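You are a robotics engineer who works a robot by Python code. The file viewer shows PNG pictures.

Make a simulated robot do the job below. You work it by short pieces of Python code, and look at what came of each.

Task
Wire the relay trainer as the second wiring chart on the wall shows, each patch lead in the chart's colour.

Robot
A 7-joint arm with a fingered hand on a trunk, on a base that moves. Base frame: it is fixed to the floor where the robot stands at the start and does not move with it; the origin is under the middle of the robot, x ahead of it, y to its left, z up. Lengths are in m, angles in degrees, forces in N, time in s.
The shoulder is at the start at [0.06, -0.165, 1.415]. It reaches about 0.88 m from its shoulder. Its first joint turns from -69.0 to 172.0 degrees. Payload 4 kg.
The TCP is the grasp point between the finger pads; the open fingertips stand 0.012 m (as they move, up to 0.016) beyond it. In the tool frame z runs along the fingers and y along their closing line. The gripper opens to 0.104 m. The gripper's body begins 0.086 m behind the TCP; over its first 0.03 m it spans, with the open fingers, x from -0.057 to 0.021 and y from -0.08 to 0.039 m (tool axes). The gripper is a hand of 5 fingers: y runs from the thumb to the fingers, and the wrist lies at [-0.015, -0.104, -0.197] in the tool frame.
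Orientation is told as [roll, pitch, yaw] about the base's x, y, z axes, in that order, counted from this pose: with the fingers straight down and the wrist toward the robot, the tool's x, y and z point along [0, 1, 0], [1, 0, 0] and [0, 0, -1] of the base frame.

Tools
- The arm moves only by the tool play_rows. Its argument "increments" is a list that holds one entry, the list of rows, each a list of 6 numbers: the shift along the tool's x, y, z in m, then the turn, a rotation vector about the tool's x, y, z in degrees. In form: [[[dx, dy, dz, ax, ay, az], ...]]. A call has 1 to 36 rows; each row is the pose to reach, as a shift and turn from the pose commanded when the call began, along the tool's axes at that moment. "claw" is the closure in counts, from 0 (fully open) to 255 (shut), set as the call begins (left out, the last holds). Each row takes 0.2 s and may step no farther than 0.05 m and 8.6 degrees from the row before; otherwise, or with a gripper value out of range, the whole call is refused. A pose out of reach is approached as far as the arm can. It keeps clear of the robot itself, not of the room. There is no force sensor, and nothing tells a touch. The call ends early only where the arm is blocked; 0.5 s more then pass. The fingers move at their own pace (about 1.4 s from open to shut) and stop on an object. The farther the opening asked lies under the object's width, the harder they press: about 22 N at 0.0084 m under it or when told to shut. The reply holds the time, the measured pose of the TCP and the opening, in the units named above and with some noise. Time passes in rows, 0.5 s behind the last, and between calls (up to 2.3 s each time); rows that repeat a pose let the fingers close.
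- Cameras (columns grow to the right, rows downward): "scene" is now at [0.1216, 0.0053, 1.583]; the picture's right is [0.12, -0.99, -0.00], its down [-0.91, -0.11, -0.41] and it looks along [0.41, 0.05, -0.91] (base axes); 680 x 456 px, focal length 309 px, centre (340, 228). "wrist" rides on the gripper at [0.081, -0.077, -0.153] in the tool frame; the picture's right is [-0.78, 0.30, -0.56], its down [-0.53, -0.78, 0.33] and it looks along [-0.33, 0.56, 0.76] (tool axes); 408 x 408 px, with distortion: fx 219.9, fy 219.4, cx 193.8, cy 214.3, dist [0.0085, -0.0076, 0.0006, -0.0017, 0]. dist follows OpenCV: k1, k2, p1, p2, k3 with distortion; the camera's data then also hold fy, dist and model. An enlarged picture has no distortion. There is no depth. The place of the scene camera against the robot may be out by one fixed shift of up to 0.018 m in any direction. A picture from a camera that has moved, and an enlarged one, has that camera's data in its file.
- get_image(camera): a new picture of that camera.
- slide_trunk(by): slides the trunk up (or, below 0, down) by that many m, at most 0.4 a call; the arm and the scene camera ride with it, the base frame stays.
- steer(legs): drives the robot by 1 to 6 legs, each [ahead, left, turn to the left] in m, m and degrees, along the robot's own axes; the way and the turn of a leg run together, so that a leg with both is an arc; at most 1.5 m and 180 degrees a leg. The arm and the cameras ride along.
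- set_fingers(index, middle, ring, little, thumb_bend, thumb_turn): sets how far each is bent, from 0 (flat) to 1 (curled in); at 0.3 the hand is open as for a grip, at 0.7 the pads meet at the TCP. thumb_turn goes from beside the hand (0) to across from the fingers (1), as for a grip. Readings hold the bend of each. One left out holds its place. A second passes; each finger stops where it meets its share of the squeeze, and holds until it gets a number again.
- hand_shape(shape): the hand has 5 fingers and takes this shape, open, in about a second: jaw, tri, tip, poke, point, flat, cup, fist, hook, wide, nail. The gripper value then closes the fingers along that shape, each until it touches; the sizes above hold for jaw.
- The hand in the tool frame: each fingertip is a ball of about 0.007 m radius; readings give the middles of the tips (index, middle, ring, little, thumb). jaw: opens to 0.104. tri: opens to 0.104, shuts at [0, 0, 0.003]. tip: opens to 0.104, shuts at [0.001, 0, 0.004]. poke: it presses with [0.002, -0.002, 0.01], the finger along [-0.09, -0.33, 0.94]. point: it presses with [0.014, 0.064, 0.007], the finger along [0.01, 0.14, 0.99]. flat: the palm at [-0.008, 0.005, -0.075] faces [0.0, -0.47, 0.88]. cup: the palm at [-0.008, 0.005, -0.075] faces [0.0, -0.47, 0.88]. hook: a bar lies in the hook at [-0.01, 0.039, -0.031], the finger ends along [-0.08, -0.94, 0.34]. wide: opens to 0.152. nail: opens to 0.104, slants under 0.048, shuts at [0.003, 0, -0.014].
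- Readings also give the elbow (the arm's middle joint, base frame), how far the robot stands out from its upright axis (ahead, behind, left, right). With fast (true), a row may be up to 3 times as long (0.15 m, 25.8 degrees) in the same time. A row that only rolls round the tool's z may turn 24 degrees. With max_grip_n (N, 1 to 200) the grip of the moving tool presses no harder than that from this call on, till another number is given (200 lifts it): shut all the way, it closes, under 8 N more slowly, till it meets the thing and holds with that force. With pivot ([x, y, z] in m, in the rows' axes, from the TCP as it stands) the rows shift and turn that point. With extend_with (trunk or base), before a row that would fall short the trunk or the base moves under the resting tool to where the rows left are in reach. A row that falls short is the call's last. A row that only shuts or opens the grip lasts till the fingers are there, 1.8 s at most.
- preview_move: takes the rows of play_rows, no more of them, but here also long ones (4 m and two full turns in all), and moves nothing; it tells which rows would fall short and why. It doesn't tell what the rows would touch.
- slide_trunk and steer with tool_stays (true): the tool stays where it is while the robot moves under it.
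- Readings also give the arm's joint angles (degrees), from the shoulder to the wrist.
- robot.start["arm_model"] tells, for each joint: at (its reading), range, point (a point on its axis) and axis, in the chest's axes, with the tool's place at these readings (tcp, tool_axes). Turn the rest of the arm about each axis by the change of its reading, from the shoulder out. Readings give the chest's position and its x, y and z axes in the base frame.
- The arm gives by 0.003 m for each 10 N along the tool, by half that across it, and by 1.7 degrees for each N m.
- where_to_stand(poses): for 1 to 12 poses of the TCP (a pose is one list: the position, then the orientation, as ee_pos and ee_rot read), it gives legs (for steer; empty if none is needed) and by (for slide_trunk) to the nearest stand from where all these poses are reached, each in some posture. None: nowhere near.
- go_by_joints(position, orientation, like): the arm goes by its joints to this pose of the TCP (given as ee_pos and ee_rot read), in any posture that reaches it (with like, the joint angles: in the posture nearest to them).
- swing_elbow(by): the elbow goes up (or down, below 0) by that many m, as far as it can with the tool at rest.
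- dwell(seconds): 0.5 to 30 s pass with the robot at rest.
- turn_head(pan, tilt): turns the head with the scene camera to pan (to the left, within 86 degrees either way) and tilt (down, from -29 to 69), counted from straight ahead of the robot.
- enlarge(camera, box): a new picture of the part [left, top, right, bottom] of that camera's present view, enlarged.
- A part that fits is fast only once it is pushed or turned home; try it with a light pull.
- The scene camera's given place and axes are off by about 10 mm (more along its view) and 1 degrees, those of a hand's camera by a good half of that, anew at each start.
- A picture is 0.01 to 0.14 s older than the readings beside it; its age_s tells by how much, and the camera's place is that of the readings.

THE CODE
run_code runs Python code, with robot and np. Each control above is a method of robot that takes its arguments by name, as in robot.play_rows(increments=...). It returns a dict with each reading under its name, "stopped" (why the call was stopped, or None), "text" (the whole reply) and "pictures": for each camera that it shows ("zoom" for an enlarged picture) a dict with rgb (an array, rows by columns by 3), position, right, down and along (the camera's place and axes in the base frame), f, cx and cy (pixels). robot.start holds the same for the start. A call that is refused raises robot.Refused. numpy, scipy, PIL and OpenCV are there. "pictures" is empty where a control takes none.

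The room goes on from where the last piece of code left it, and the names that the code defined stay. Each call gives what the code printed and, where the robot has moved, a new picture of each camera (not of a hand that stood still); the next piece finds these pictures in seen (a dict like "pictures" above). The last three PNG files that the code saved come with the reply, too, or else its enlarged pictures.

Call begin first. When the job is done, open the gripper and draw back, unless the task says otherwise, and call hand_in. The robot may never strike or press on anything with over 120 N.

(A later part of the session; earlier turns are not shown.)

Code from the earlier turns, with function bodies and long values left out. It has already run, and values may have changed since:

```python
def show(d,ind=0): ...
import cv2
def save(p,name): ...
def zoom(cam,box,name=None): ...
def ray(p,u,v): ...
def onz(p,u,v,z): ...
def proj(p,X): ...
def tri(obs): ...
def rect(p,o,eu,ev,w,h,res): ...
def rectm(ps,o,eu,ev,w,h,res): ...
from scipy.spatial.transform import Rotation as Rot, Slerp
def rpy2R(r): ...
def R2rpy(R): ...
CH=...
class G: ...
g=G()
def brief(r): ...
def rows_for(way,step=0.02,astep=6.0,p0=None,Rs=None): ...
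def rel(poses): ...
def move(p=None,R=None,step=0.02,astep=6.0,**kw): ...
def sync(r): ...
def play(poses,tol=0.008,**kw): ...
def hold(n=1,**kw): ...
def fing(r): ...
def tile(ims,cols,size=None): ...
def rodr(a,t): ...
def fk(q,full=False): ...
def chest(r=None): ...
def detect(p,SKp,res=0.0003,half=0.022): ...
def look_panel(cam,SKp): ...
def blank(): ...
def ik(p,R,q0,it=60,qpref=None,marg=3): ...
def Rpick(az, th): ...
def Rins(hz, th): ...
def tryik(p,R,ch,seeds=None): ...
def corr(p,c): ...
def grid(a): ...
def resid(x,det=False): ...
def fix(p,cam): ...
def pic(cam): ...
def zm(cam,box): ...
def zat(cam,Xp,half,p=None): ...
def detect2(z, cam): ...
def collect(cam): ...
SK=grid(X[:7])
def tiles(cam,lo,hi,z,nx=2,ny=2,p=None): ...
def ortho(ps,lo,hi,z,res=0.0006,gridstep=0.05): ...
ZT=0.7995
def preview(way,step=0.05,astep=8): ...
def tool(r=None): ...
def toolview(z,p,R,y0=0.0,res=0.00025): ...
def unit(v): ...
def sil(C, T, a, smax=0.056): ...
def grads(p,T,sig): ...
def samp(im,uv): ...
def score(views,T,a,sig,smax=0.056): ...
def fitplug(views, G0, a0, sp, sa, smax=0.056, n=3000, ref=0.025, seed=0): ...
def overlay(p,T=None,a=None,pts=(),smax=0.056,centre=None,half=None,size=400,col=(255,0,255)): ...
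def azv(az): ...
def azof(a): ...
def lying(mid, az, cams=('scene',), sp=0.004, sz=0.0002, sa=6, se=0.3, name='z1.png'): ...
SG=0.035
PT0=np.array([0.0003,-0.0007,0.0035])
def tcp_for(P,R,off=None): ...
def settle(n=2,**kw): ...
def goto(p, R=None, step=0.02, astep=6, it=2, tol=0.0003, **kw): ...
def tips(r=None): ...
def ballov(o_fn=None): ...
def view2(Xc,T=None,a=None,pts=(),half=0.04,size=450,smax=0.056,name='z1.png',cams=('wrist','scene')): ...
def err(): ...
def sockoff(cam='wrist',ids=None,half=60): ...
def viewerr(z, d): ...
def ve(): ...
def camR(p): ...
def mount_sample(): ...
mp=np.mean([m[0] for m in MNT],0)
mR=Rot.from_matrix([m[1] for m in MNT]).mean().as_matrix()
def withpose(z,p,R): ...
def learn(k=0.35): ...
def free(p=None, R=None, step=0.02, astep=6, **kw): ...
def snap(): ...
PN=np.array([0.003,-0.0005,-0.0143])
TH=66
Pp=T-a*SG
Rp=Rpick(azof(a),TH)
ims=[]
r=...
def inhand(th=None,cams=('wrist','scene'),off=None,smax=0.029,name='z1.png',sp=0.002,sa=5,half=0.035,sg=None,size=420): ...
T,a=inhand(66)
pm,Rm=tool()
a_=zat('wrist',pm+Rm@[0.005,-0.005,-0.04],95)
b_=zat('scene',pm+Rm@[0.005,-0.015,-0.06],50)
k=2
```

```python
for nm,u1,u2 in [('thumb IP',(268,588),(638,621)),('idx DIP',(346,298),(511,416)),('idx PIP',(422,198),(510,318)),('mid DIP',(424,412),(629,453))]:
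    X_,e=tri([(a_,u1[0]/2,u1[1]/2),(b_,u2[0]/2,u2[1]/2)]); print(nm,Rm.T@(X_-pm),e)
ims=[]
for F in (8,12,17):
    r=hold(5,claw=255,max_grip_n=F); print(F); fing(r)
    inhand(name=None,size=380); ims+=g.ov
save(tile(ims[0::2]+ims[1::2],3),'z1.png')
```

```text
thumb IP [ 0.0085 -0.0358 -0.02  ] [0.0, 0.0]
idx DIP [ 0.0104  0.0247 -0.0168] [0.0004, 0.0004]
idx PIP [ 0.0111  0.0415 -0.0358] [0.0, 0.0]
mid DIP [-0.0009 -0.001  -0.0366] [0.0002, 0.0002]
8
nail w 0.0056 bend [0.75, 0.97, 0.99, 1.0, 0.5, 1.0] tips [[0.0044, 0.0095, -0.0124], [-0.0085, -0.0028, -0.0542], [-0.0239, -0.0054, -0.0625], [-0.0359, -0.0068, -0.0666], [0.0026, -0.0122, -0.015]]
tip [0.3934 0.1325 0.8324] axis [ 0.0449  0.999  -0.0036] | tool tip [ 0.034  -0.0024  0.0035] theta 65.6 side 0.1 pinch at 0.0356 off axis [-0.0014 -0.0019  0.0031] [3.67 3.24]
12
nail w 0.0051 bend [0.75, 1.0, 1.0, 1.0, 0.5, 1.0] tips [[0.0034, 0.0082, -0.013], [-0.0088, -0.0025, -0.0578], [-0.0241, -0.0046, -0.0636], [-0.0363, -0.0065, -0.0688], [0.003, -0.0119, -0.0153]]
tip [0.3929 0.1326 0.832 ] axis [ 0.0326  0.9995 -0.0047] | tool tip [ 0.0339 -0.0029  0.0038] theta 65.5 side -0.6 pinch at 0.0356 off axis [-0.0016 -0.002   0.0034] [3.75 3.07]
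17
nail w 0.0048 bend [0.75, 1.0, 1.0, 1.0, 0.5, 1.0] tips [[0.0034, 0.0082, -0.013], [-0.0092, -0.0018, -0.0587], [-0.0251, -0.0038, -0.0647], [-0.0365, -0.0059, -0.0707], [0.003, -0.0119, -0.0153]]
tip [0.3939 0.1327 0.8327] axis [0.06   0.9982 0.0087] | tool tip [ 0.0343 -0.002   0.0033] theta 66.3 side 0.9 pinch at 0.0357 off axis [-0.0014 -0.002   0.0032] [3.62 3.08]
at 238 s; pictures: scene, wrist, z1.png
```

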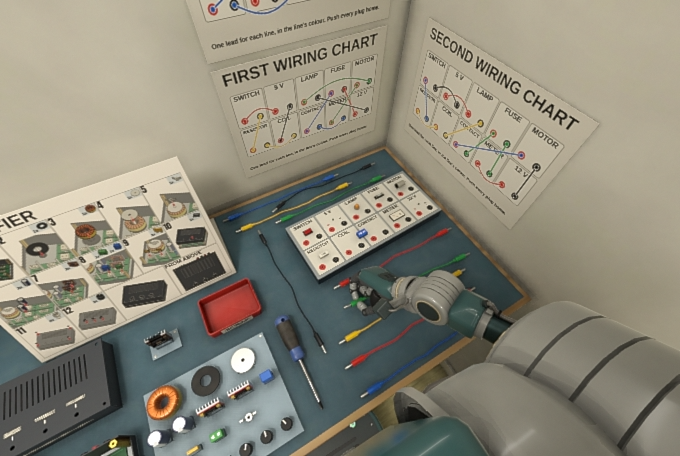

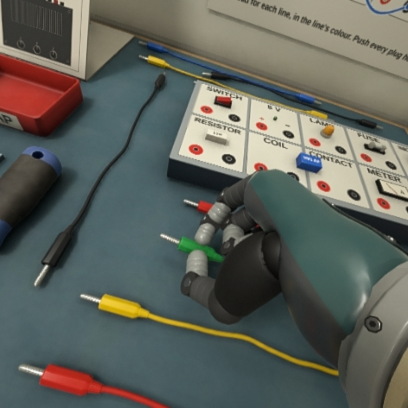

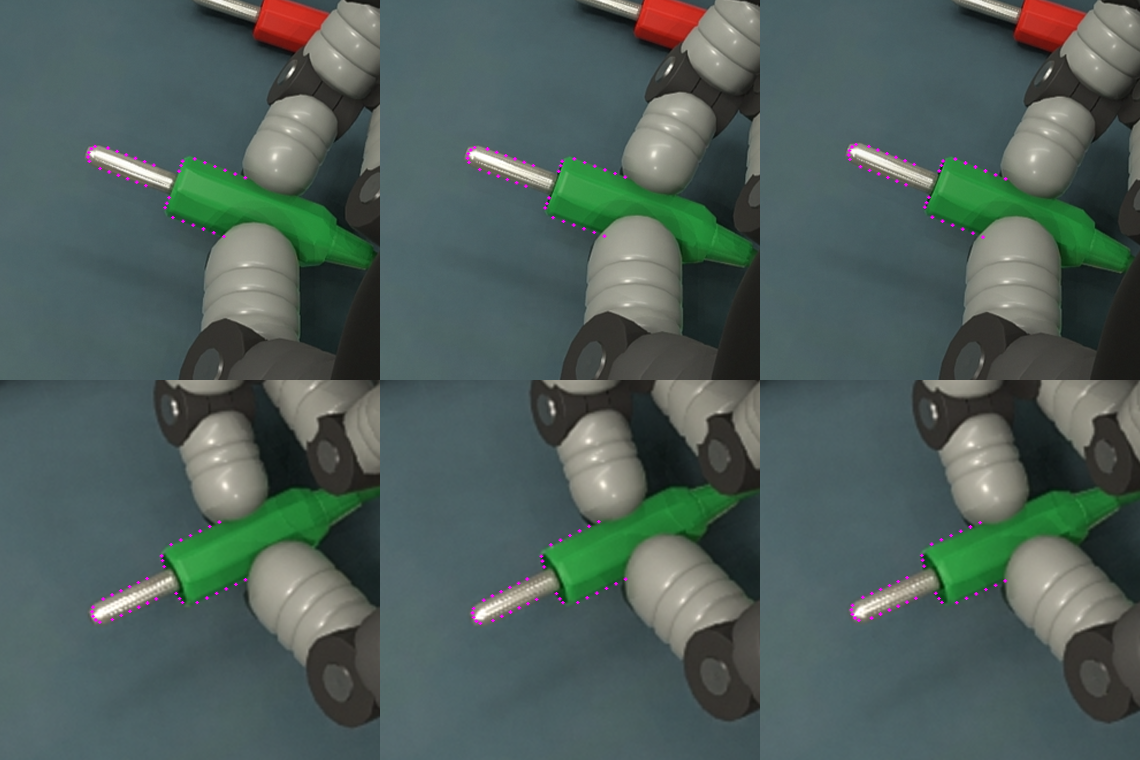

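```python
r=hold(2,claw=255,max_grip_n=12)
def caps(pts,n=4):
    out=[]
    for (a,ra),(b,rb) in zip(pts[:-1],pts[1:]):
        for t in np.linspace(0,1,n): out.append(np.r_[np.array(a)*(1-t)+np.array(b)*t,ra*(1-t)+rb*t])
    return out
def handmodel(mode='nail',w=0.006):
    y=w/2+0.0072
    if mode=='nail':
        idx=[((0.003,y,-0.013),0.0085),((0.003,y+0.0145,-0.017),0.008),((0.004,y+0.031,-0.036),0.0095),((0.013,0.032,-0.080),0.012)]
        th=[((0.003,-y-0.001,-0.0145),0.009),((0.001,-y-0.026,-0.020),0.0095),((0.0,-y-0.036,-0.050),0.012),((0.0,-0.035,-0.075),0.018),((0.0,-0.03,-0.10),0.018)]
    else:
        idx=[((0.0005,y,0.004),0.0085),((0.002,y+0.008,-0.008),0.008),((0.005,y+0.02,-0.034),0.0095),((0.013,0.032,-0.080),0.012)]
        th=[((0.0,-y,0.003),0.009),((0.0,-y-0.016,-0.014),0.0095),((0.0,-y-0.028,-0.045),0.012),((0.0,-0.033,-0.072),0.018),((0.0,-0.03,-0.10),0.018)]
    S=caps(idx)+caps(th)
    for x,zp,zm_ in ((-0.011,-0.030,-0.084),(-0.031,-0.0355,-0.084),(-0.048,-0.045,-0.084)):
        S+=caps([((x,0.030,zm_),0.011),((x,0.022,zp),0.0088),((x+0.002,-0.002,zp-0.007),0.008),((x+0.003,-0.003,zp-0.026),0.007)],3)
    for x in (0.005,-0.017,-0.04): S+=caps([((x,0.02,-0.088),0.017),((x*0.6-0.006,-0.02,-0.11),0.019)],3)
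    S+=caps([((-0.015,-0.04,-0.115),0.031),((-0.015,-0.075,-0.158),0.036),((-0.015,-0.104,-0.197),0.060)],3)
    S+=caps([((0.015,-0.065,-0.148),0.008),((0.07,-0.082,-0.162),0.008)],5)
    S.append(np.r_[0.0853,-0.0843,-0.163,0.021])
    return np.array(S)
YAW=g.X[3]; EU=np.array([np.sin(YAW),-np.cos(YAW),0]); EV=np.array([np.cos(YAW),np.sin(YAW),0])
def topanel(X): d=np.asarray(X)-SK[0]; return np.stack([d@EU,d@EV,d[...,2]],-1)
def frompanel(u,v,z=0): return SK[0]+u*EU+v*EV+np.array([0,0,z])
BOX={'box':(0.172,-0.0185,0.1965,0.0855,0.0),'switch':(0.019,0.028,0.013,0.009,0.011),'lamp':(0.172,0.027,0.008,0.008,0.020),'fuse':(0.248,0.027,0.016,0.006,0.010),'motor':(0.327,0.027,0.018,0.010,0.021),
     'res':(0.019,-0.052,0.013,0.005,0.009),'relay':(0.134,-0.050,0.014,0.010,0.016),'meter':(0.248,-0.053,0.021,0.013,0.008),'led1':(0.095,0.027,0.003,0.003,0.006),'led2':(0.325,-0.053,0.003,0.003,0.006)}
NM=['T%d'%i for i in range(10)]+['B%d'%i for i in range(10)]; ID={n:i for i,n in enumerate(NM)}
def wall_y(x): return -0.281+0.0245*(x-0.4)
def clearance(p,R,occ=(),S=None,skip_table=False,ph=0.042):
    S=handmodel() if S is None else S
    C=p+S[:,:3]@R.T; rr=S[:,3]; L=topanel(C); out={}
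    for k,(u,v,hu,hv,h) in BOX.items():
        d=np.stack([np.abs(L[:,0]-u)-hu,np.abs(L[:,1]-v)-hv,L[:,2]-h],1)
        out[k]=np.linalg.norm(np.maximum(d,0),axis=1)+np.minimum(d.max(1),0)-rr
    for k in occ:
        s=SK[ID[k]]; d=np.stack([np.hypot(C[:,0]-s[0],C[:,1]-s[1]),np.maximum(C[:,2]-s[2]-0.027,0)],1)
        d2=np.hypot(d[:,0],np.maximum(C[:,2]-s[2]-ph,0))-0.002
        out[k]=np.minimum(np.linalg.norm(d,axis=1)-0.0057,d2)-rr
    if not skip_table: out['table']=C[:,2]-ZT-rr
    out['wall']=C[:,1]-wall_y(C[:,0])-rr; out['back']=0.815-C[:,0]-rr
    out['sign']=np.linalg.norm(np.maximum(np.stack([0.60+0.45*np.maximum(C[:,2]-0.8,0)-C[:,0],0.318-C[:,1],C[:,2]-1.08],1),0),axis=1)-rr
    out['scrap']=np.linalg.norm(np.maximum(np.stack([np.abs(C[:,0]-0.525)-0.05,0.297-C[:,1],C[:,2]-0.83],1),0),axis=1)-rr
    out['driver']=np.hypot(np.hypot(C[:,1]-0.266,C[:,2]-0.815),np.maximum(np.abs(C[:,0]-0.39)-0.045,0))-0.017-rr
    out['parts']=np.linalg.norm(np.maximum(np.stack([C[:,0]-0.44,0.308-C[:,1],C[:,2]-0.83],1),0),axis=1)-rr
    k=min(out,key=lambda k:out[k].min()); i=out[k].argmin()
    return float(out[k][i]),k,int(i)
def inspose(k,hz,th=65,sg=0.036,depth=0.0167,off=None):
    R=Rins(hz,th); P=SK[ID[k]]+[0,0,sg-depth]
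    o=(PN if off is None else off)+0.003*np.array([-np.cos(np.radians(th)),0,np.sin(np.radians(th))])
    return P-R@o,R
HM=handmodel()
HZ=list(range(-100,41,10))
def scan(k,occ,**kw):
    o=[clearance(*inspose(k,h,**kw),occ,HM) for h in HZ]
    return ' '.join('%4d%-5s'%(round(c*1000),n[:5]) for c,n,i in o)
print('   ',' '.join('%4d     '%h for h in HZ))
order='T9 B9 T8 B8 T7 B7 T6 B6 T5 B5 T4 B4 T3 B3 T2 B2 T1 B1 T0 B0'.split()
for dep in (0.0167,0.008):
    for i,k in enumerate(order): print(k,scan(k,order[:i],depth=dep))
    print()
blank()
```

```text
-100       -90       -80       -70       -60       -50       -40       -30       -20       -10         0        10        20        30        40     
T9  -13box    -13box    -13box     -9motor   -9motor   -8motor   -5motor   -1motor  -27wall   -59wall   -89wall  -116wall  -139wall  -158wall  -171wall 
B9   -4box     10led2     8led2     7led2     7led2     8led2    10led2     2wall   -31wall   -63wall   -93wall  -120wall  -143wall  -161wall  -175wall 
T8  -19relay  -13box    -13box      2motor    4motor    6motor    8motor   10motor    8T9     -21wall   -51wall   -78wall  -101wall  -120wall  -133wall 
B8   -4box     10box     10box     10box      9meter    8meter    8meter    8meter    7wall   -25wall   -55wall   -82wall  -105wall  -123wall  -137wall 
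T7  -13box    -13box    -13box      2fuse     2fuse     3fuse     5fuse     7fuse     8T8       2T8     -13wall   -40wall   -63wall   -81wall   -95wall 
B7   -4box      3meter    3meter    3meter    3meter    4meter    4meter    5meter    7meter    2B8     -17wall   -44wall   -67wall   -85wall   -99wall 
T6  -13box    -13box    -13box      1lamp     1lamp     0lamp     1lamp     7lamp     8T7       2T7      -5T7     -11T7     -25wall   -43wall   -57wall 
B6   -4box      3meter    3meter    3meter    4meter    5meter    7meter    8meter    8B7       2B7      -5B7     -11B7     -29wall   -47wall   -60wall 
T5  -13box    -13box    -13box     -8lamp    -8lamp    -6lamp    -3lamp     1lamp     6lamp     2T6      -5T6     -11T6     -12T6     -11T6     -18wall 
B5   -4box      7relay    5relay    5relay    3relay    2relay    4relay    8relay    8B6       2B6      -5B6     -11B6     -12B6     -11B6     -22wall 
T4   -8box    -13box    -13box      2relay    4relay    8relay   10box     10box      8T5       2T5      -5T5     -11T5     -12T5     -11T5     -13box  
B4   -2relay   -4relay   -4relay   -4relay   -4relay   -3relay    0relay    4relay    8relay    2B5      -5B5     -11B5     -12B5     -11B5      -6B5   
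T3   10box      8relay    3relay   -1relay   -1relay    1relay    2relay    3relay    5relay    2T4      -5T4     -11T4     -12T4     -11T4     -13box  
B3   -2relay    1relay    3relay    6relay    8relay   10relay   10box     10box      8B4       2B4      -5B4     -11B4     -12B4     -11B4      -6B4   
T2   10box     10box     10switc   10switc    8switc    7switc    8switc   10box      8T3       2T3      -5T3     -11T3     -12T3     -11T3     -13box  
B2    7drive    9drive   10box     10box     10res      9res     10box     10box      8B3       2B3      -5B3     -11B3     -12B3     -11B3      -6B3   
T1   -3scrap    1switc    1switc    1switc    1switc    2switc    3switc    5switc    8T2       2T2      -5T2     -11T2     -12T2     -11T2     -13box  
B1   -2drive  -11drive   -6drive    3res      4res      5res      7res     10res      8B2       2B2      -5B2     -11B2     -12B2     -11B2      -6B2   
T0   -9scrap   -9scrap   -8scrap   -8drive   -4drive   10res     10box     10box      8T1       2T1      -5T1     -11T1     -12T1     -11T1     -13box  
B0   -3parts   -9parts   -4drive  -11drive    0drive   10box     10box     10box      8B1       2B1      -5B1     -11B1     -12B1     -11B1      -6B1   

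T9  -13relay   -5box     -5box     -1motor   -1motor    0motor    1motor    3motor  -27wall   -59wall   -89wall  -116wall  -139wall  -158wall  -171wall 
B9    1box     18led2    16led2    15led2    15led2    16led2    17led2     2wall   -31wall   -63wall   -93wall  -120wall  -143wall  -161wall  -175wall 
T8  -19relay  -10relay   -5box      4motor    6motor    7motor    9motor   11motor    8T9     -21wall   -51wall   -78wall  -101wall  -120wall  -133wall 
B8    1box     19box     19box     19meter   17meter   17meter   16meter   13B9       7wall   -25wall   -55wall   -82wall  -105wall  -123wall  -137wall 
T7   -5box     -5box     -5box      8box     11fuse    12fuse    13fuse    13T8       8T8       2T8     -13wall   -40wall   -63wall   -81wall   -95wall 
B7    1box     11meter   11meter   11meter   12meter   12meter   12meter   13B8       8B8       2B8     -17wall   -44wall   -67wall   -85wall   -99wall 
T6   -7res     -5box     -5box      8box      9lamp     8lamp     8lamp    12lamp     8T7       2T7      -4T7      -9T7     -25wall   -43wall   -57wall 
B6    1box     11meter   11meter   12meter   12meter   13meter   14meter   13B7       8B7       2B7      -4B7      -9B7     -29wall   -47wall   -60wall 
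T5  -10res     -5res     -5box      1lamp     1lamp     1lamp     3lamp     5lamp     8T6       2T6      -4T6      -9T6      -9T6      -8T6     -18wall 
B5    1box     15relay   13relay   13relay   11relay   11relay   11relay   13B6       8B6       2B6      -4B6      -9B6      -9B6      -9wall   -22wall 
T4   -2box     -5box     -5box      8box     12relay   15lamp    17lamp    13T5       8T5       2T5      -4T5      -9T5      -9T5      -8T5      -8B8   
B4    4box      5relay    4relay    5relay    5relay    6relay    7relay    9relay    8B5       2B5      -4B5      -9B5      -9B5      -8B5      -2B5   
T3   18relay   13relay    8box      7relay    7relay    8relay    9relay   11relay    8T4       2T4      -4T4      -9T4      -9T4      -8T4      -8B7   
B3    5relay    6relay    8relay   10relay   12relay   13relay   15relay   13B4       8B4       2B4      -4B4      -9B4      -9B4      -8B4      -2B4   
T2   19box     19box     19switc   18switc   16switc   16switc   16switc   13T3       8T3       2T3      -4T3      -9T3      -9T3      -8T3      -8B6   
B2   12drive   14drive   19box     19box     18res     18res     17B3      13B3       8B3       2B3      -4B3      -9B3      -9B3      -8B3      -2B3   
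T1    3scrap   10switc    9switc    9switc   10switc   10switc   11switc   12switc    8T2       2T2      -4T2      -9T2      -9T2      -8T2      -8B5   
B1    5drive   -2drive    1drive   12res     12res     13res     14res     13B2       8B2       2B2      -4B2      -9B2      -9B2      -8B2      -2B2   
T0    0scrap    0scrap    0scrap    0drive    3drive   16switc   17switc   13T1       8T1       2T1      -4T1      -9T1      -9T1      -8T1      -8B4   
B0    4parts    0parts    3drive   -2drive    7drive   19box     17B1      13B1       8B1       2B1      -4B1      -9B1      -9B1      -8B1      -2B1
at 238 s; pictures: scene, wrist, b.png
```

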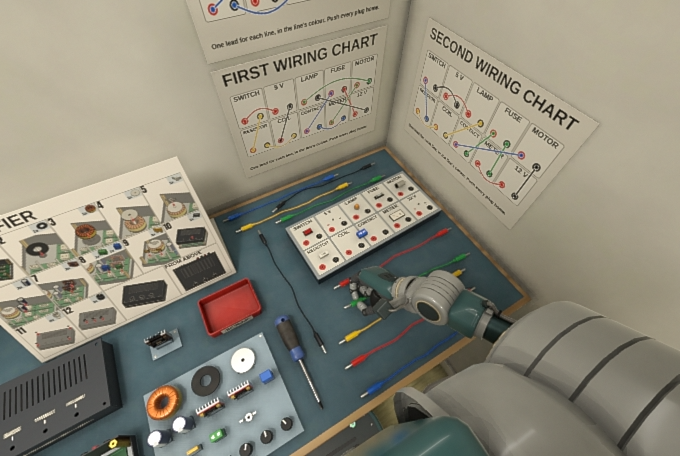

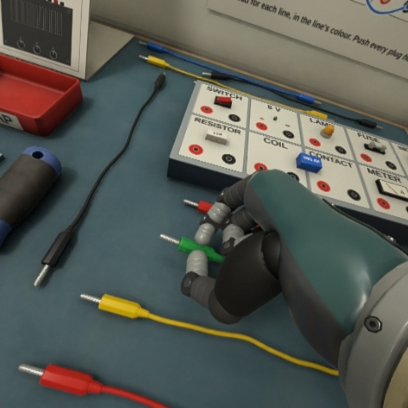

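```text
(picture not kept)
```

```python
import itertools,functools
HZ2=list(range(-90,1,5))
CL={}
for k in NM:
    for h in HZ2:
        for dep in (0.0167,0.008):
            p,R=inspose(k,h,depth=dep,sg=0.037)
            C=p+HM[:,:3]@R.T
            base=clearance(p,R,(),HM)[0]
            v=[]
            for j in NM:
                s=SK[ID[j]]; d=np.stack([np.hypot(C[:,0]-s[0],C[:,1]-s[1]),np.maximum(C[:,2]-s[2]-0.027,0)],1)
                d2=np.hypot(d[:,0],np.maximum(C[:,2]-s[2]-0.042,0))-0.002
                v.append((np.minimum(np.linalg.norm(d,axis=1)-0.0057,d2)-HM[:,3]).min() if j!=k else 1)
            CL[k,h,dep]=(base,np.array(v))
@functools.lru_cache(None)
def best(k,occ,dep):
    ids=[ID[j] for j in occ]
    return max((min(CL[k,h,dep][0],CL[k,h,dep][1][ids].min() if ids else 1),h) for h in HZ2)
for k in NM:
    print(k,'blocked by',[(j,round(1000*best(k,(j,),0.008)[0])) for j in NM if j!=k and best(k,(j,),0.008)[0]<0.003])
@functools.lru_cache(None)
def plan(done):
    if len(done)==10: return 0,()
    occ=tuple(sorted(s for i in done for s in CH[i][1:])); bst=(1e9,)
    for i in range(10):
        if i in done: continue
        for a,b in (CH[i][1:],CH[i][1:][::-1]):
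            c1=best(a,occ,0.008); c2=best(b,tuple(sorted(occ+(a,))),0.008)
            cost=sum(max(0,0.008-c[0])**2*1e6 for c in (c1,c2))
            rest=plan(tuple(sorted(done+(i,))))
            if cost+rest[0]<bst[0]: bst=(cost+rest[0],((CH[i][0],a,round(c1[0]*1000),c1[1],b,round(c2[0]*1000),c2[1]),)+rest[1])
    return bst
o=plan(()); print(o[0]); [print(x) for x in o[1]]
```

```text
T0 blocked by []
T1 blocked by []
T2 blocked by []
T3 blocked by []
T4 blocked by []
T5 blocked by [('T4', 3)]
T6 blocked by []
T7 blocked by []
T8 blocked by []
T9 blocked by [('T8', 1), ('B9', 3)]
B0 blocked by []
B1 blocked by []
B2 blocked by []
B3 blocked by []
B4 blocked by []
B5 blocked by []
B6 blocked by []
B7 blocked by []
B8 blocked by []
B9 blocked by []
24.80881786200358
('blue', 'T0', 20, 0, 'B1', 20, 0)
('black', 'T9', 4, -30, 'B9', 19, -90)
('blue', 'B4', 16, 0, 'T8', 11, -30)
('yellow', 'T5', 7, -15, 'B3', 13, -30)
('green', 'T7', 13, -30, 'B7', 15, -15)
('red', 'B8', 10, -65, 'B6', 13, -30)
('green', 'T6', 10, -65, 'B5', 5, -90)
('red', 'T4', 11, -65, 'T2', 10, -30)
('black', 'T3', 8, -60, 'T1', 10, -65)
('yellow', 'B2', 10, -65, 'B0', 20, -50)
at 238 s; pictures: none, as the robot has not moved
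```

```python
def arm_check(way,step=0.04,astep=10,verbose=False,S=None,occ=()):
    c,Rc=chest(); q=np.array(g.r['joint angles']); worst=(9,); we=9; okall=True
    for p,R in rows_for(way,step,astep):
        q,ok=ik(Rc.T@(p-c),Rc.T@R,q); Pj=c+fk(q,True)[2]@Rc.T; okall&=ok
        cl=clearance(p,R,occ,HM if S is None else S)
        if cl[0]<worst[0]: worst=(round(cl[0],4),cl[1],cl[2],p.round(3))
        we=min(we,Pj[3][1]-wall_y(Pj[3][0]))
        if verbose: print(ok,q.round(),Pj[3].round(2),Pj[5].round(2),cl)
    print('ik',okall,'q end',q.round(),'elbow-wall %.3f'%we,'worst',worst)
    return okall,we,worst
def pin_pose(P,R): return (np.array(P,float)-R@PN,R)
way=[pin_pose([0.39,0.06,0.93],g.R),pin_pose([0.40,0.03,0.97],Rins(-93,65)),pin_pose([0.42,0.03,0.97],Rins(-50,65))]
arm_check(way); print(preview(way))
r=play(rows_for(way[:1],0.012,5)); r=hold(2); a1=zat('scene',[0.40,-0.03,0.87],85)
r=play(rows_for(way[1:2],0.012,5)); r=hold(2); a2=zat('scene',[0.40,-0.03,0.87],85)
r=play(rows_for(way[2:],0.012,5)); r=hold(2); learn(); a3=zat('scene',[0.40,-0.03,0.87],85); brief(r)
save(tile([a1,a2,a3],2),'z2.png')
inhand()
```

```text
ik False q end [-14.  72. -50. 137. -49. -72.  32.] elbow-wall 0.107 worst (0.0581, 'table', 0, array([0.393, 0.088, 0.853]))
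every row is in reach
fingertips at the last pose, as now bent (base frame): [[0.427, 0.035, 0.969], [0.396, 0.056, 1.0], [0.395, 0.054, 1.017], [0.395, 0.053, 1.03], [0.411, 0.023, 0.971]]
t 248.4 pos [0.4283, 0.0194, 0.9663] rot [-64.8, -0.1, 40.1] w 0.0048 q [-29.3, 64.2, -30.7, 137.4, -49.1, -64.4, 24.4] elb [0.0688, -0.1647, 1.1717] stop None
tip [0.4224 0.0295 0.9353] axis [ 0.0053  0.0788 -0.9969] | tool tip [0.033  0.0019 0.0028] theta 68.1 side 3.0 pinch at 0.0343 off axis [-0.0018  0.0006  0.0043] [3.29 0.08]
at 248 s; pictures: scene, wrist, z2.png, z1.png
```

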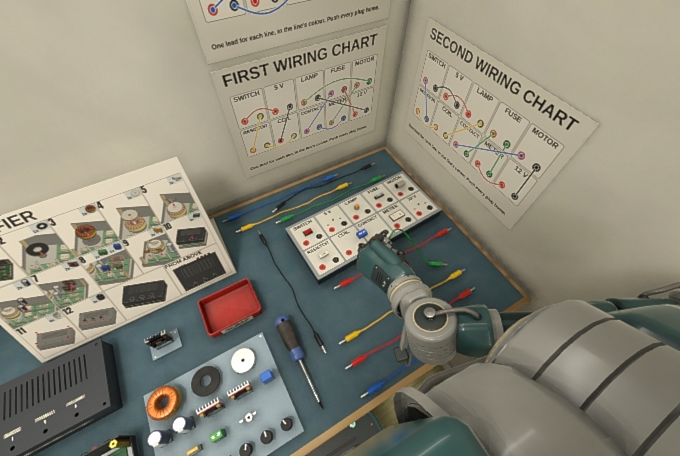

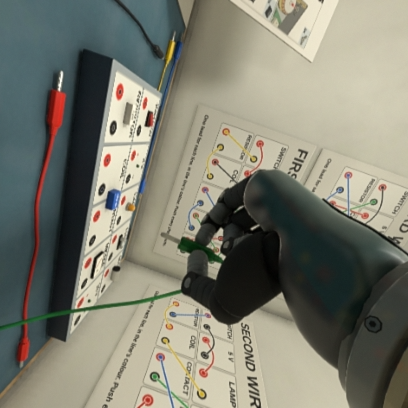

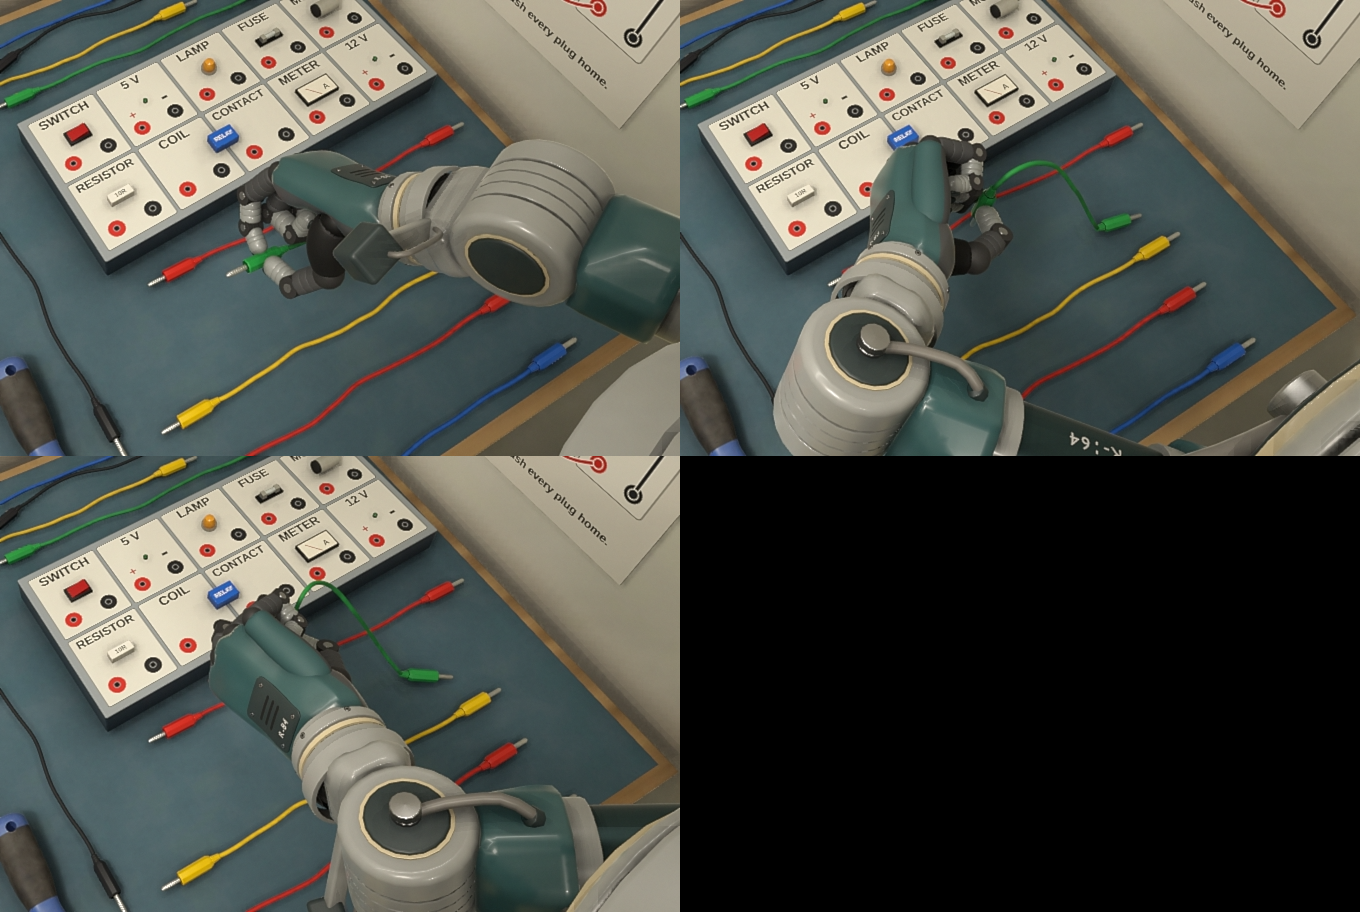

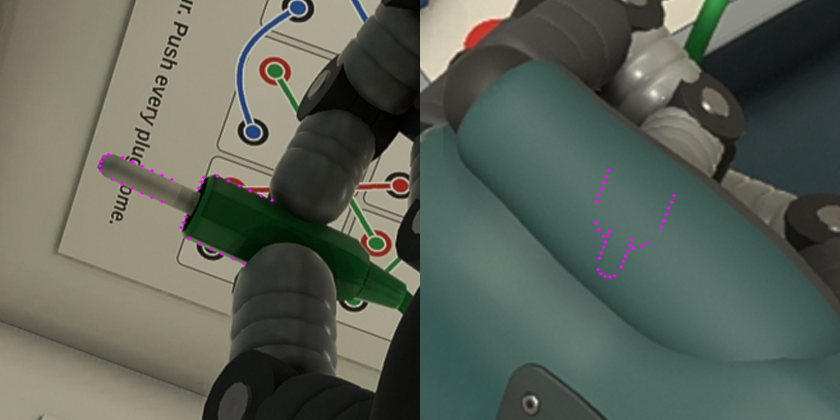

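```python
ims=[]
def sv(c=[0.42,-0.05,0.85],h=85): ims.append(zat('scene',c,h))
R=Rins(-60,65)
way=[pin_pose([0.42,0.06,1.03],R)]
arm_check(way); print(preview(way))
r=play(rows_for(way,0.012,5)); r=hold(5); sv(); brief(r)
w1=pic('wrist')
save(tile(ims+[w1],2),'z1.png')
```

```text
ik False q end [-20.  52. -33. 141. -43. -81.   5.] elbow-wall 0.140 worst (0.1657, 'box', 3, array([0.428, 0.034, 0.997]))
would fall short: row 2 (row 2: joint 4 at its end (1 is at the shoulder); short by 0.024 m and 3.0 degrees; the last pose is in reach with the trunk moved by 0.05 m; with extend_with the robot looks for a place from which the rows are in reach)
fingertips at the last pose, as now bent (base frame): [[0.428, 0.064, 1.029], [0.402, 0.089, 1.06], [0.4, 0.088, 1.078], [0.399, 0.087, 1.09], [0.41, 0.055, 1.031]]
!!! off 0.025393366523904642 3.9065767674593617 t: 249.7
ee_pos: [0.429, 0.037, 1.0038]
ee_rot: [-65.1, 0.2, 33.9]
grip_width: 0.0049
shape: nail
bend: [0.75, 1.0, 1.0, 1.0, 0.5, 1.0]
fingertips: [[0.0037, 0.0083, -0.0129], [-0.009, -0.0024, -0.0576], [-0.0251, -0.0038, -0.0647], [-0.0359, -0.0055, -0.0696], [0.0032, -0.0128, -0.0149]]
joint angles: [-23.6, 56.5, -32.0, 143.9, -44.2, -74.6, 11.5]
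elbow: [0.0683, -0.1366, 1.1318]
out of reach, approached as far as the arm can: row 4 (row 4: joint 4 at its end (1 is at the shoulder); short by 0.004 m and 0.0 degrees)
joints allow a turn about the tool's z of: [210.0, 0.0]
trunk travel left (down, up): [-0.812, 0.098]
robot x, y, heading: [0.0738, 0.2997, 0.1]
stands out: [0.385, 0.24, 0.24, 0.52]
chest position: [0.0723, 0.2988, 1.3172]
chest axes: [[1.0, -0.0021, -0.0004], [0.0021, 1.0, 0.003], [0.0004, -0.003, 1.0]]
head pan, tilt: [-28.0, 56.0]
Traceback (most recent call last):
  File "code39", line 7, in <module>
    r=play(rows_for(way,0.012,5)); r=hold(5); sv(); brief(r)
  File "code7", line 11, in play
    raise RuntimeError('move fell short')
RuntimeError: move fell short
at 250 s; pictures: scene, wrist
```

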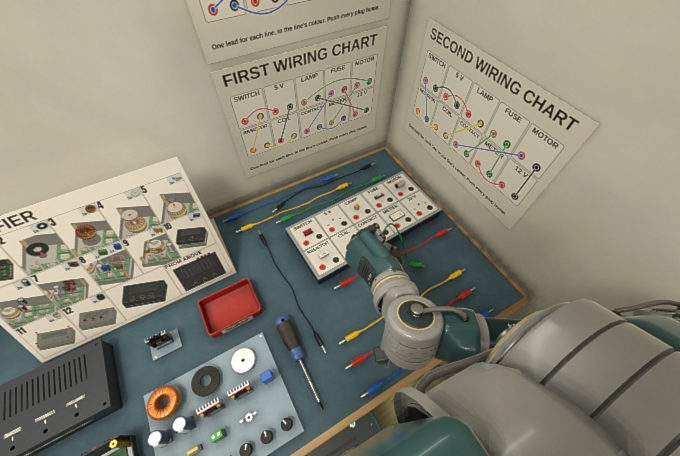

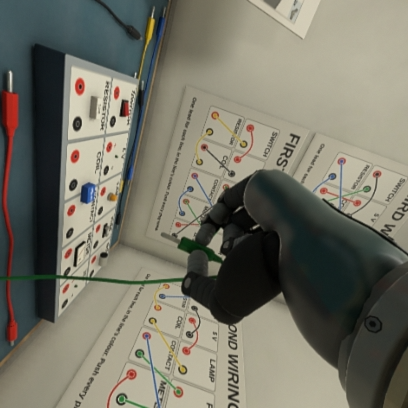

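```python
def run(way,step=0.015,astep=5,check=True,**kw):
    t=preview(way)
    if not t.startswith('every row is in reach'):
        print(t); raise RuntimeError('not in reach')
    r=play(rows_for(way,step,astep),**kw); r=hold(1); learn(); return r
r=robot.slide_trunk(by=0.05); sync(r); r=hold(6); brief(r)
ims=[]; sv(); 
save(tile(ims+[pic('wrist')],2),'z1.png')
```

```text
t 254.5 pos [0.4288, 0.0374, 1.0553] rot [-65.1, 0.2, 33.9] w 0.0049 q [-23.2, 57.1, -32.6, 144.1, -44.1, -75.1, 12.0] elb [0.0701, -0.1441, 1.1799] stop None
at 256 s; pictures: scene, wrist, z1.png
```

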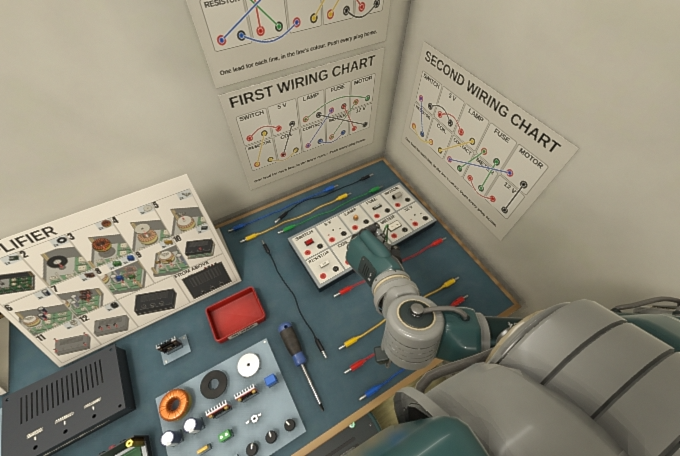

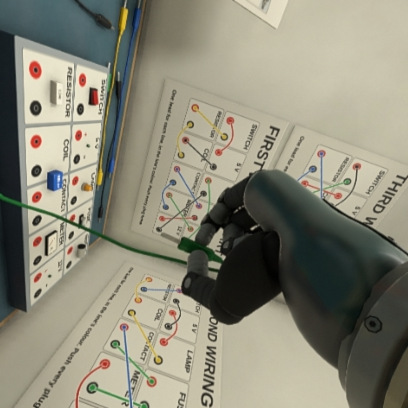

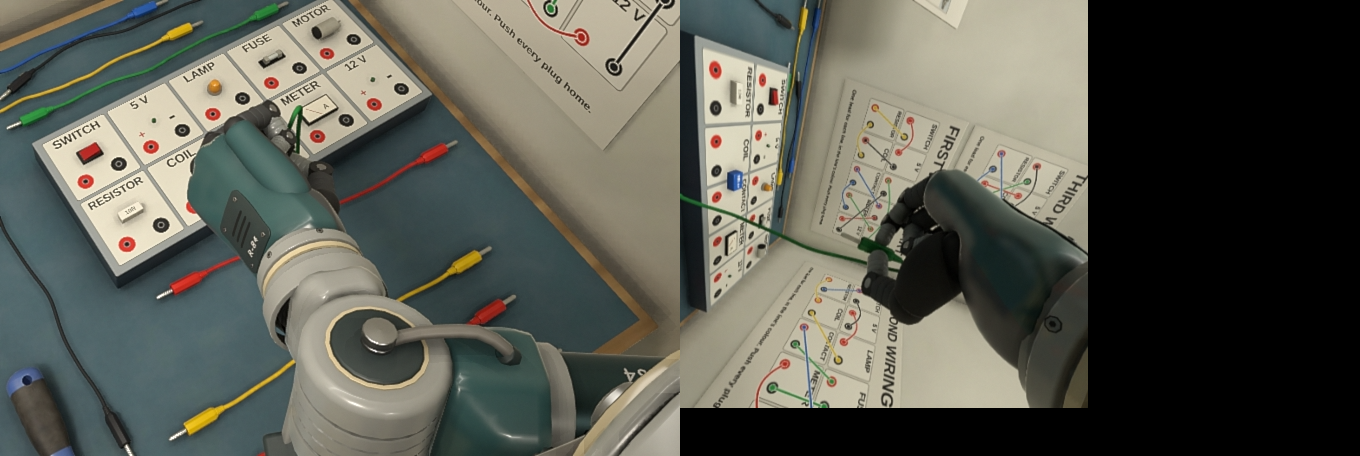

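```python
r=robot.dwell(seconds=4); g.r=r
R=Rins(-55,65)
ims=[]
way=[pin_pose([0.41,0.04,1.025],R),pin_pose([0.41,0.00,0.995],R),pin_pose([0.41,-0.06,0.965],R)]
arm_check(way)
r=run(way,0.01); sv(); brief(r)
R=Rins(-45,65)
way=[pin_pose([0.46,-0.11,0.93],R),pin_pose(SK[17]+[0,0,0.06],R)]
arm_check(way)
r=run(way,0.01); sv(); brief(r)
save(tile(ims,2),'z1.png')
```

```text
ik True q end [-38.  71. -26. 124. -56. -61.  47.] elbow-wall 0.107 worst (0.1328, 'table', 75, array([ 0.419, -0.071,  0.962]))
t 263.7 pos [0.4169, -0.0703, 0.9603] rot [-64.8, -0.3, 34.9] w 0.0049 q [-37.0, 70.7, -26.5, 124.1, -55.6, -61.2, 46.1] elb [0.07, -0.1802, 1.2576] stop None
ik True q end [-16.  62. -28.  92. -73. -28.  63.] elbow-wall 0.103 worst (0.0432, 'meter', 0, array([ 0.536, -0.145,  0.891]))
t 268.4 pos [0.5361, -0.1445, 0.89] rot [-65.1, -0.3, 44.9] w 0.0049 q [-15.6, 61.2, -27.6, 91.9, -72.7, -27.8, 62.1] elb [0.1025, -0.1553, 1.1917] stop None
at 268 s; pictures: scene, wrist, z1.png
```

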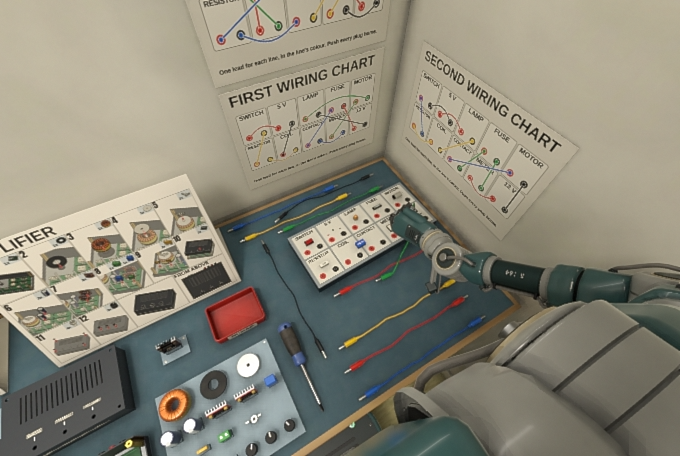

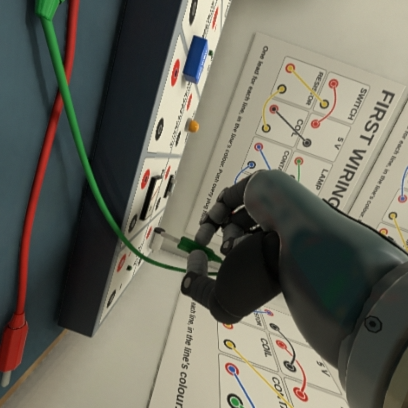

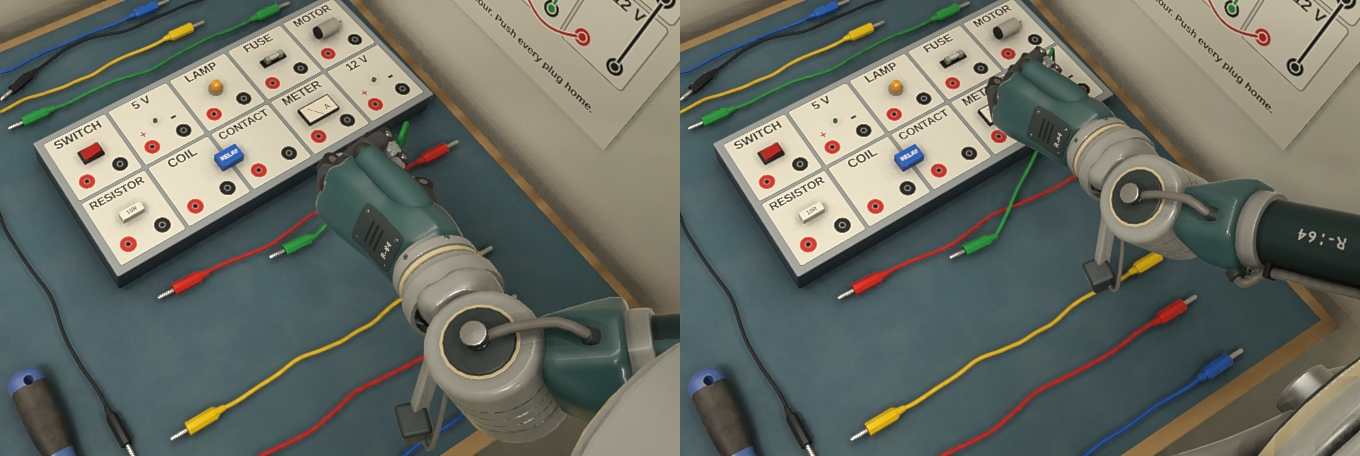

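```python
g.Tt=np.array([0.0339,-0.0026,0.0037]); g.at=unit([np.sin(np.radians(65.5)),0,np.cos(np.radians(65.5))]); g.Gt=g.Tt-g.at*0.025
r=free(SK[17]+[0,0,0.005]-g.R@g.Tt,step=0.008); brief(r)
pm,Rm=tool(); T=pm+Rm@g.Tt; a=Rm@g.at
w=pic('wrist'); v=zat('wrist',SK[17]+[0,0,0.01],34); v2=zat('wrist',SK[16]+[0,0,0.01],110)
def ring(k,rad=0.008,n=16): t=np.linspace(0,2*np.pi,n,endpoint=False); return SK[k]+rad*np.stack([np.cos(t),np.sin(t),0*t],1)
save(tile([overlay(v,T,a,pts=[SK[17]],smax=0.029,centre=SK[17]+[0,0,0.01],half=0.026,size=700),overlay(v2,pts=SK,centre=SK[16]+[0,0,0.01],half=0.075,size=700)],2),'z1.png')
```

```text
t 269.6 pos [0.5356, -0.1408, 0.8737] rot [-65.1, -0.3, 44.9] w 0.0049 q [-13.3, 58.9, -30.2, 88.8, -76.3, -28.1, 64.6] elb [0.1059, -0.1493, 1.1796] stop None
at 270 s; pictures: scene, wrist, z1.png
```

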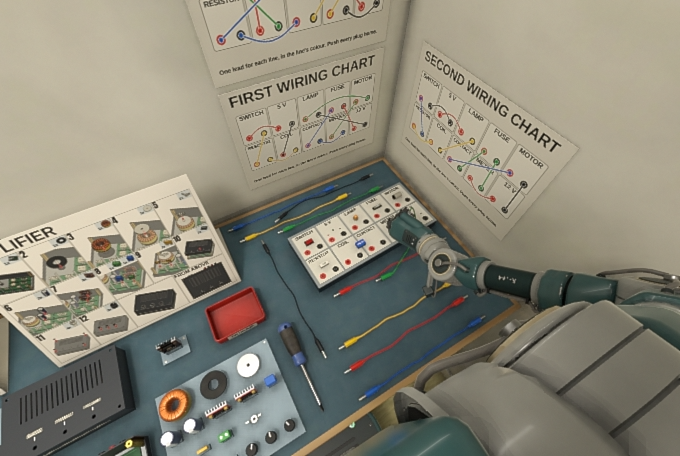

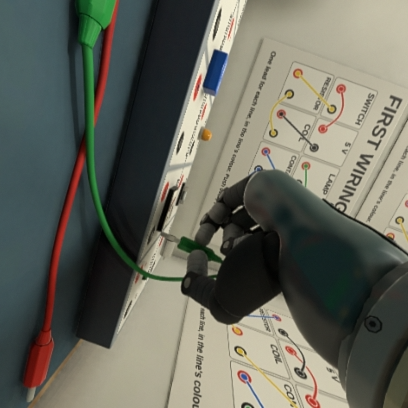

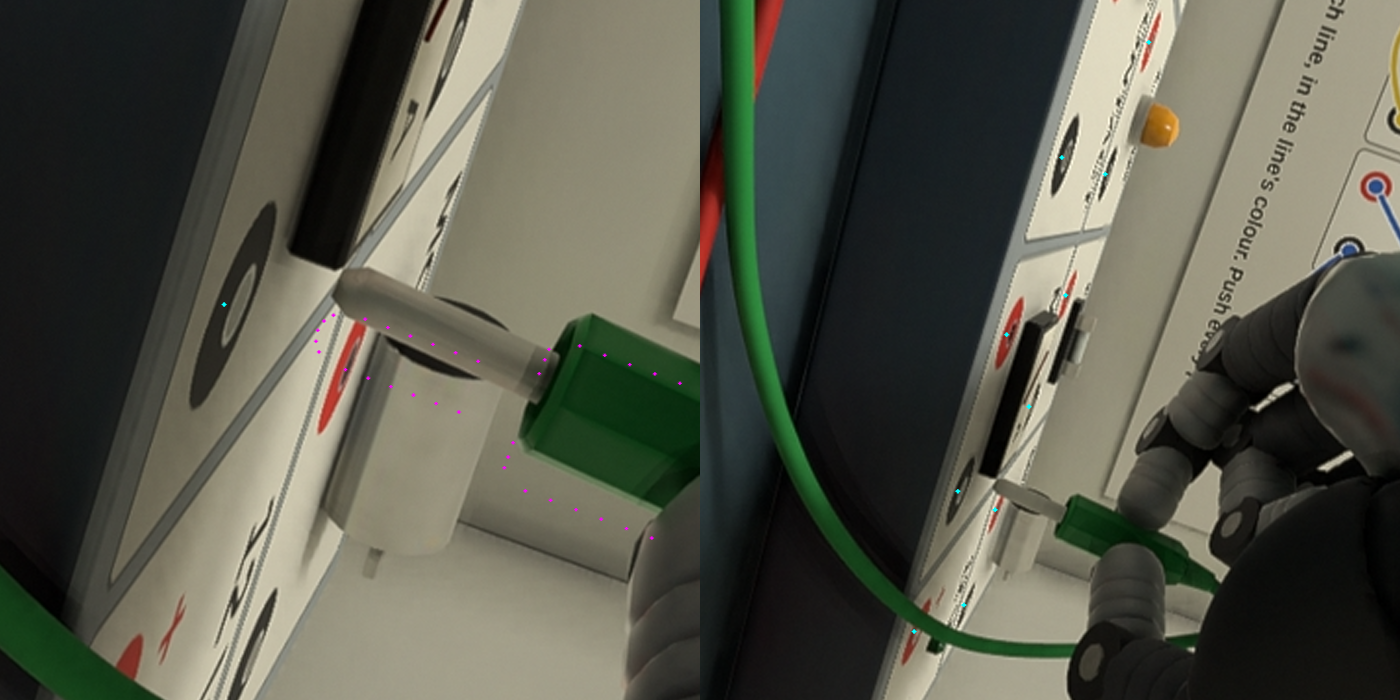

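```python
PC=np.array([0.0016,-0.0022,-0.0111])   # point of the plug's axis between the fingertips (tool frame)
def toolcam(p):
    q=dict(p); q['position']=mp.copy(); q['right'],q['down'],q['along']=mR.T; return q
def wplug(half=40):
    p=toolcam(pic('wrist')); u,v=proj(p,np.array([0.018,-0.002,-0.004]))
    return toolcam(zm('wrist',[int(u-half),int(v-half),int(u+half),int(v+half)]))
def axis(th,sd): th,sd=np.radians(th),np.radians(sd); return np.stack([np.sin(th)*np.cos(sd),np.sin(sd),np.cos(th)*np.cos(sd)],-1)
def fit1(v,th0=70,sg0=0.0355,sd0=0,sth=8,ssd=0.7,ssg=0.002,sl=0.0004,smax=0.029,smin=0,n=3000):
    rng=np.random.default_rng(0)
    def mk(x):
        a=axis(th0+sth*x[:,0],sd0+ssd*x[:,1]); T=PC+a*(sg0+ssg*x[:,2:3])+np.array([0,1,0])*sl*x[:,3:4]; return T,a
    mu=np.zeros(4); Cv=np.eye(4)
    for it,sig in enumerate([.0008,.0008,.0005,.0005,.0003,.0003,.0002,.0002,.0002]):
        x=rng.multivariate_normal(mu,Cv,n if it<2 else n//4); x[0]=mu
        T,a=mk(x); s=score([v],T,a,sig,smax)-0.02*(x**2).sum(1)
        i=np.argsort(-s)[:30]; mu=x[i[:10]].mean(0); Cv=(x[i]-mu).T@(x[i]-mu)/30*1.3+1e-6*np.eye(4)
    T,a=mk(mu[None]); sc=float(score([v],T,a,.0003,smax)[0])
    print('theta %.1f side %.1f sg %.4f dy %.4f score %.2f'%(th0+sth*mu[0],sd0+ssd*mu[1],sg0+ssg*mu[2],sl*mu[3],sc),'tip',T[0])
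    return T[0],a[0]
RB=0.0055
ims=[]
for i in range(3):
    v=wplug(34); Tt,at=fit1(v); ims.append(overlay(v,Tt,at,smax=0.029,half=0.025,size=500))
    if i<2: robot.dwell(seconds=6)
save(tile(ims,3),'z1.png')
```

```text
theta 74.1 side 0.5 sg 0.0355 dy 0.0013 score 3.47 tip [ 0.0358 -0.0006 -0.0014]
theta 73.9 side 0.3 sg 0.0355 dy 0.0014 score 3.51 tip [ 0.0357 -0.0006 -0.0013]
theta 73.8 side 0.7 sg 0.0355 dy 0.0012 score 3.37 tip [ 0.0357 -0.0005 -0.0012]
at 282 s; pictures: scene, wrist, z1.png
```

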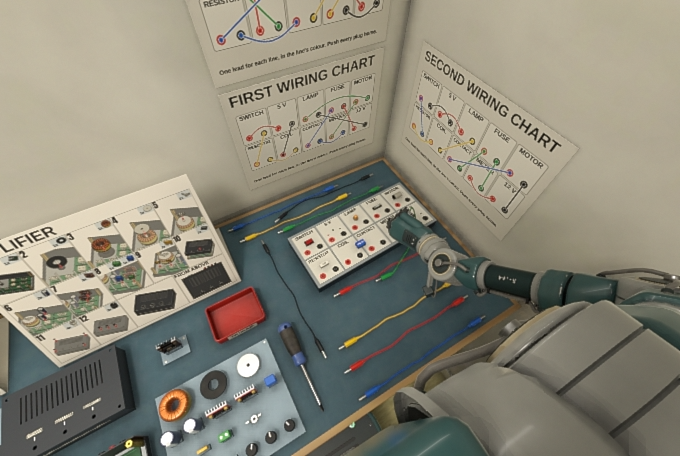

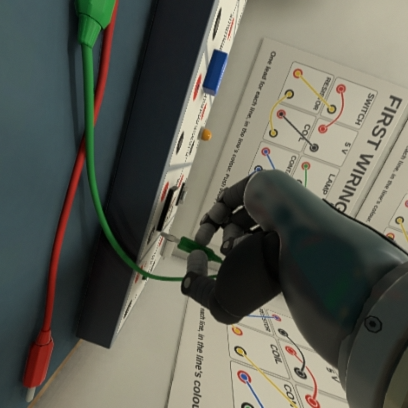

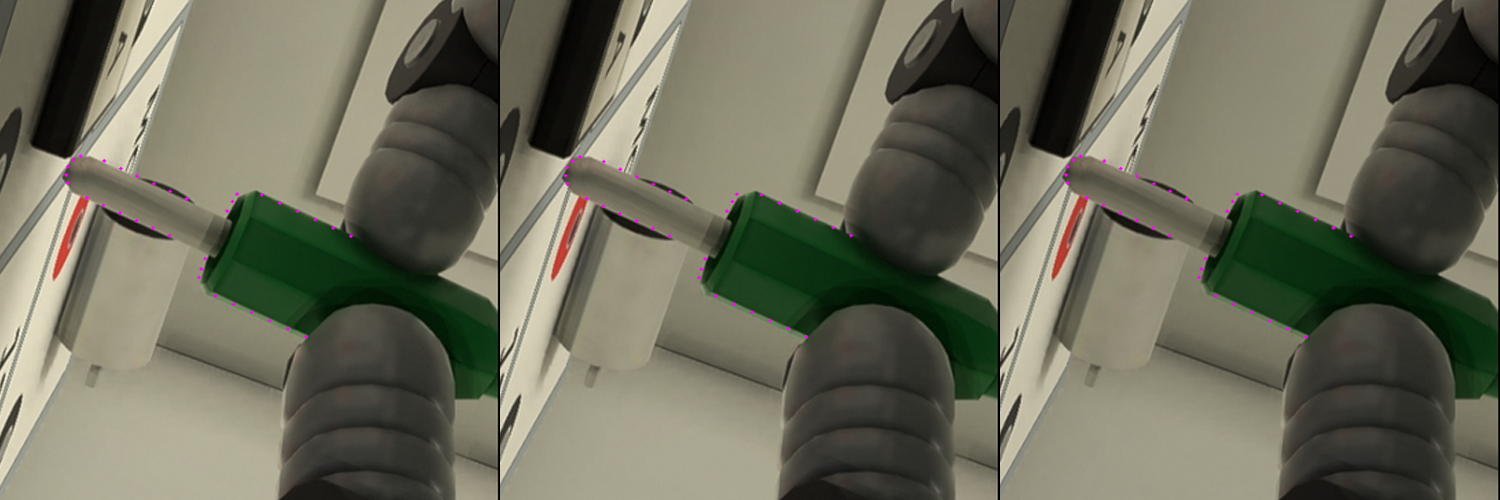

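```python
R=Rins(-70,65)
way=[pin_pose(SK[17]+[0,0,0.10],g.R),pin_pose([0.44,-0.06,1.0],R),pin_pose([0.40,-0.06,1.035],Rins(-90,65))]
arm_check(way); r=run(way,0.012); brief(r)
r=robot.dwell(seconds=3); g.r=r
Rh=Rot.from_euler('x',45,degrees=True).as_matrix()@Rins(-90,65)
way=[pin_pose([0.375,-0.07,1.03],Rh)]
arm_check(way); r=run(way,0.012); r=robot.dwell(seconds=3); g.r=r; brief(r)
v=wplug(34); Tt,at=fit1(v); g.at=at; g.Gt=Tt-at*0.025
s1=zat('scene',[0.40,-0.08,0.9],85)
T,a=inhand(name=None)
save(tile(g.ov+[s1],3),'z1.png')
```

```text
ik True q end [-20.  54. -25. 135. -37. -97.  22.] elbow-wall 0.108 worst (0.0539, 'meter', 0, array([ 0.536, -0.143,  0.902]))
t 287.6 pos [0.4003, -0.0728, 1.03] rot [-65.2, 0.0, 0.1] w 0.0049 q [-19.7, 53.6, -26.4, 134.8, -37.8, -97.4, 21.8] elb [0.0759, -0.1309, 1.1612] stop None
ik False q end [-63.  58.  32. 140.  16. -58.  35.] elbow-wall 0.110 worst (0.1648, 'wall', 48, array([ 0.376, -0.078,  1.018]))
t 296.5 pos [0.3754, -0.0775, 1.0183] rot [-20.0, -0.1, 0.0] w 0.0049 q [-56.1, 51.4, 30.2, 140.5, 18.5, -61.5, 26.6] elb [-0.0302, -0.1342, 1.2356] stop None
theta 75.6 side 0.5 sg 0.0355 dy 0.0010 score 4.02 tip [ 0.036  -0.0008 -0.0023]
tip [ 0.371  -0.0401  1.0142] axis [ 0.016   0.8312 -0.5558] | tool tip [ 0.0365 -0.0044 -0.009 ] theta 76.2 side 0.9 pinch at 0.0338 off axis [ 0.0007 -0.0044 -0.0027] [3.74 3.28]
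at 297 s; pictures: scene, wrist
```

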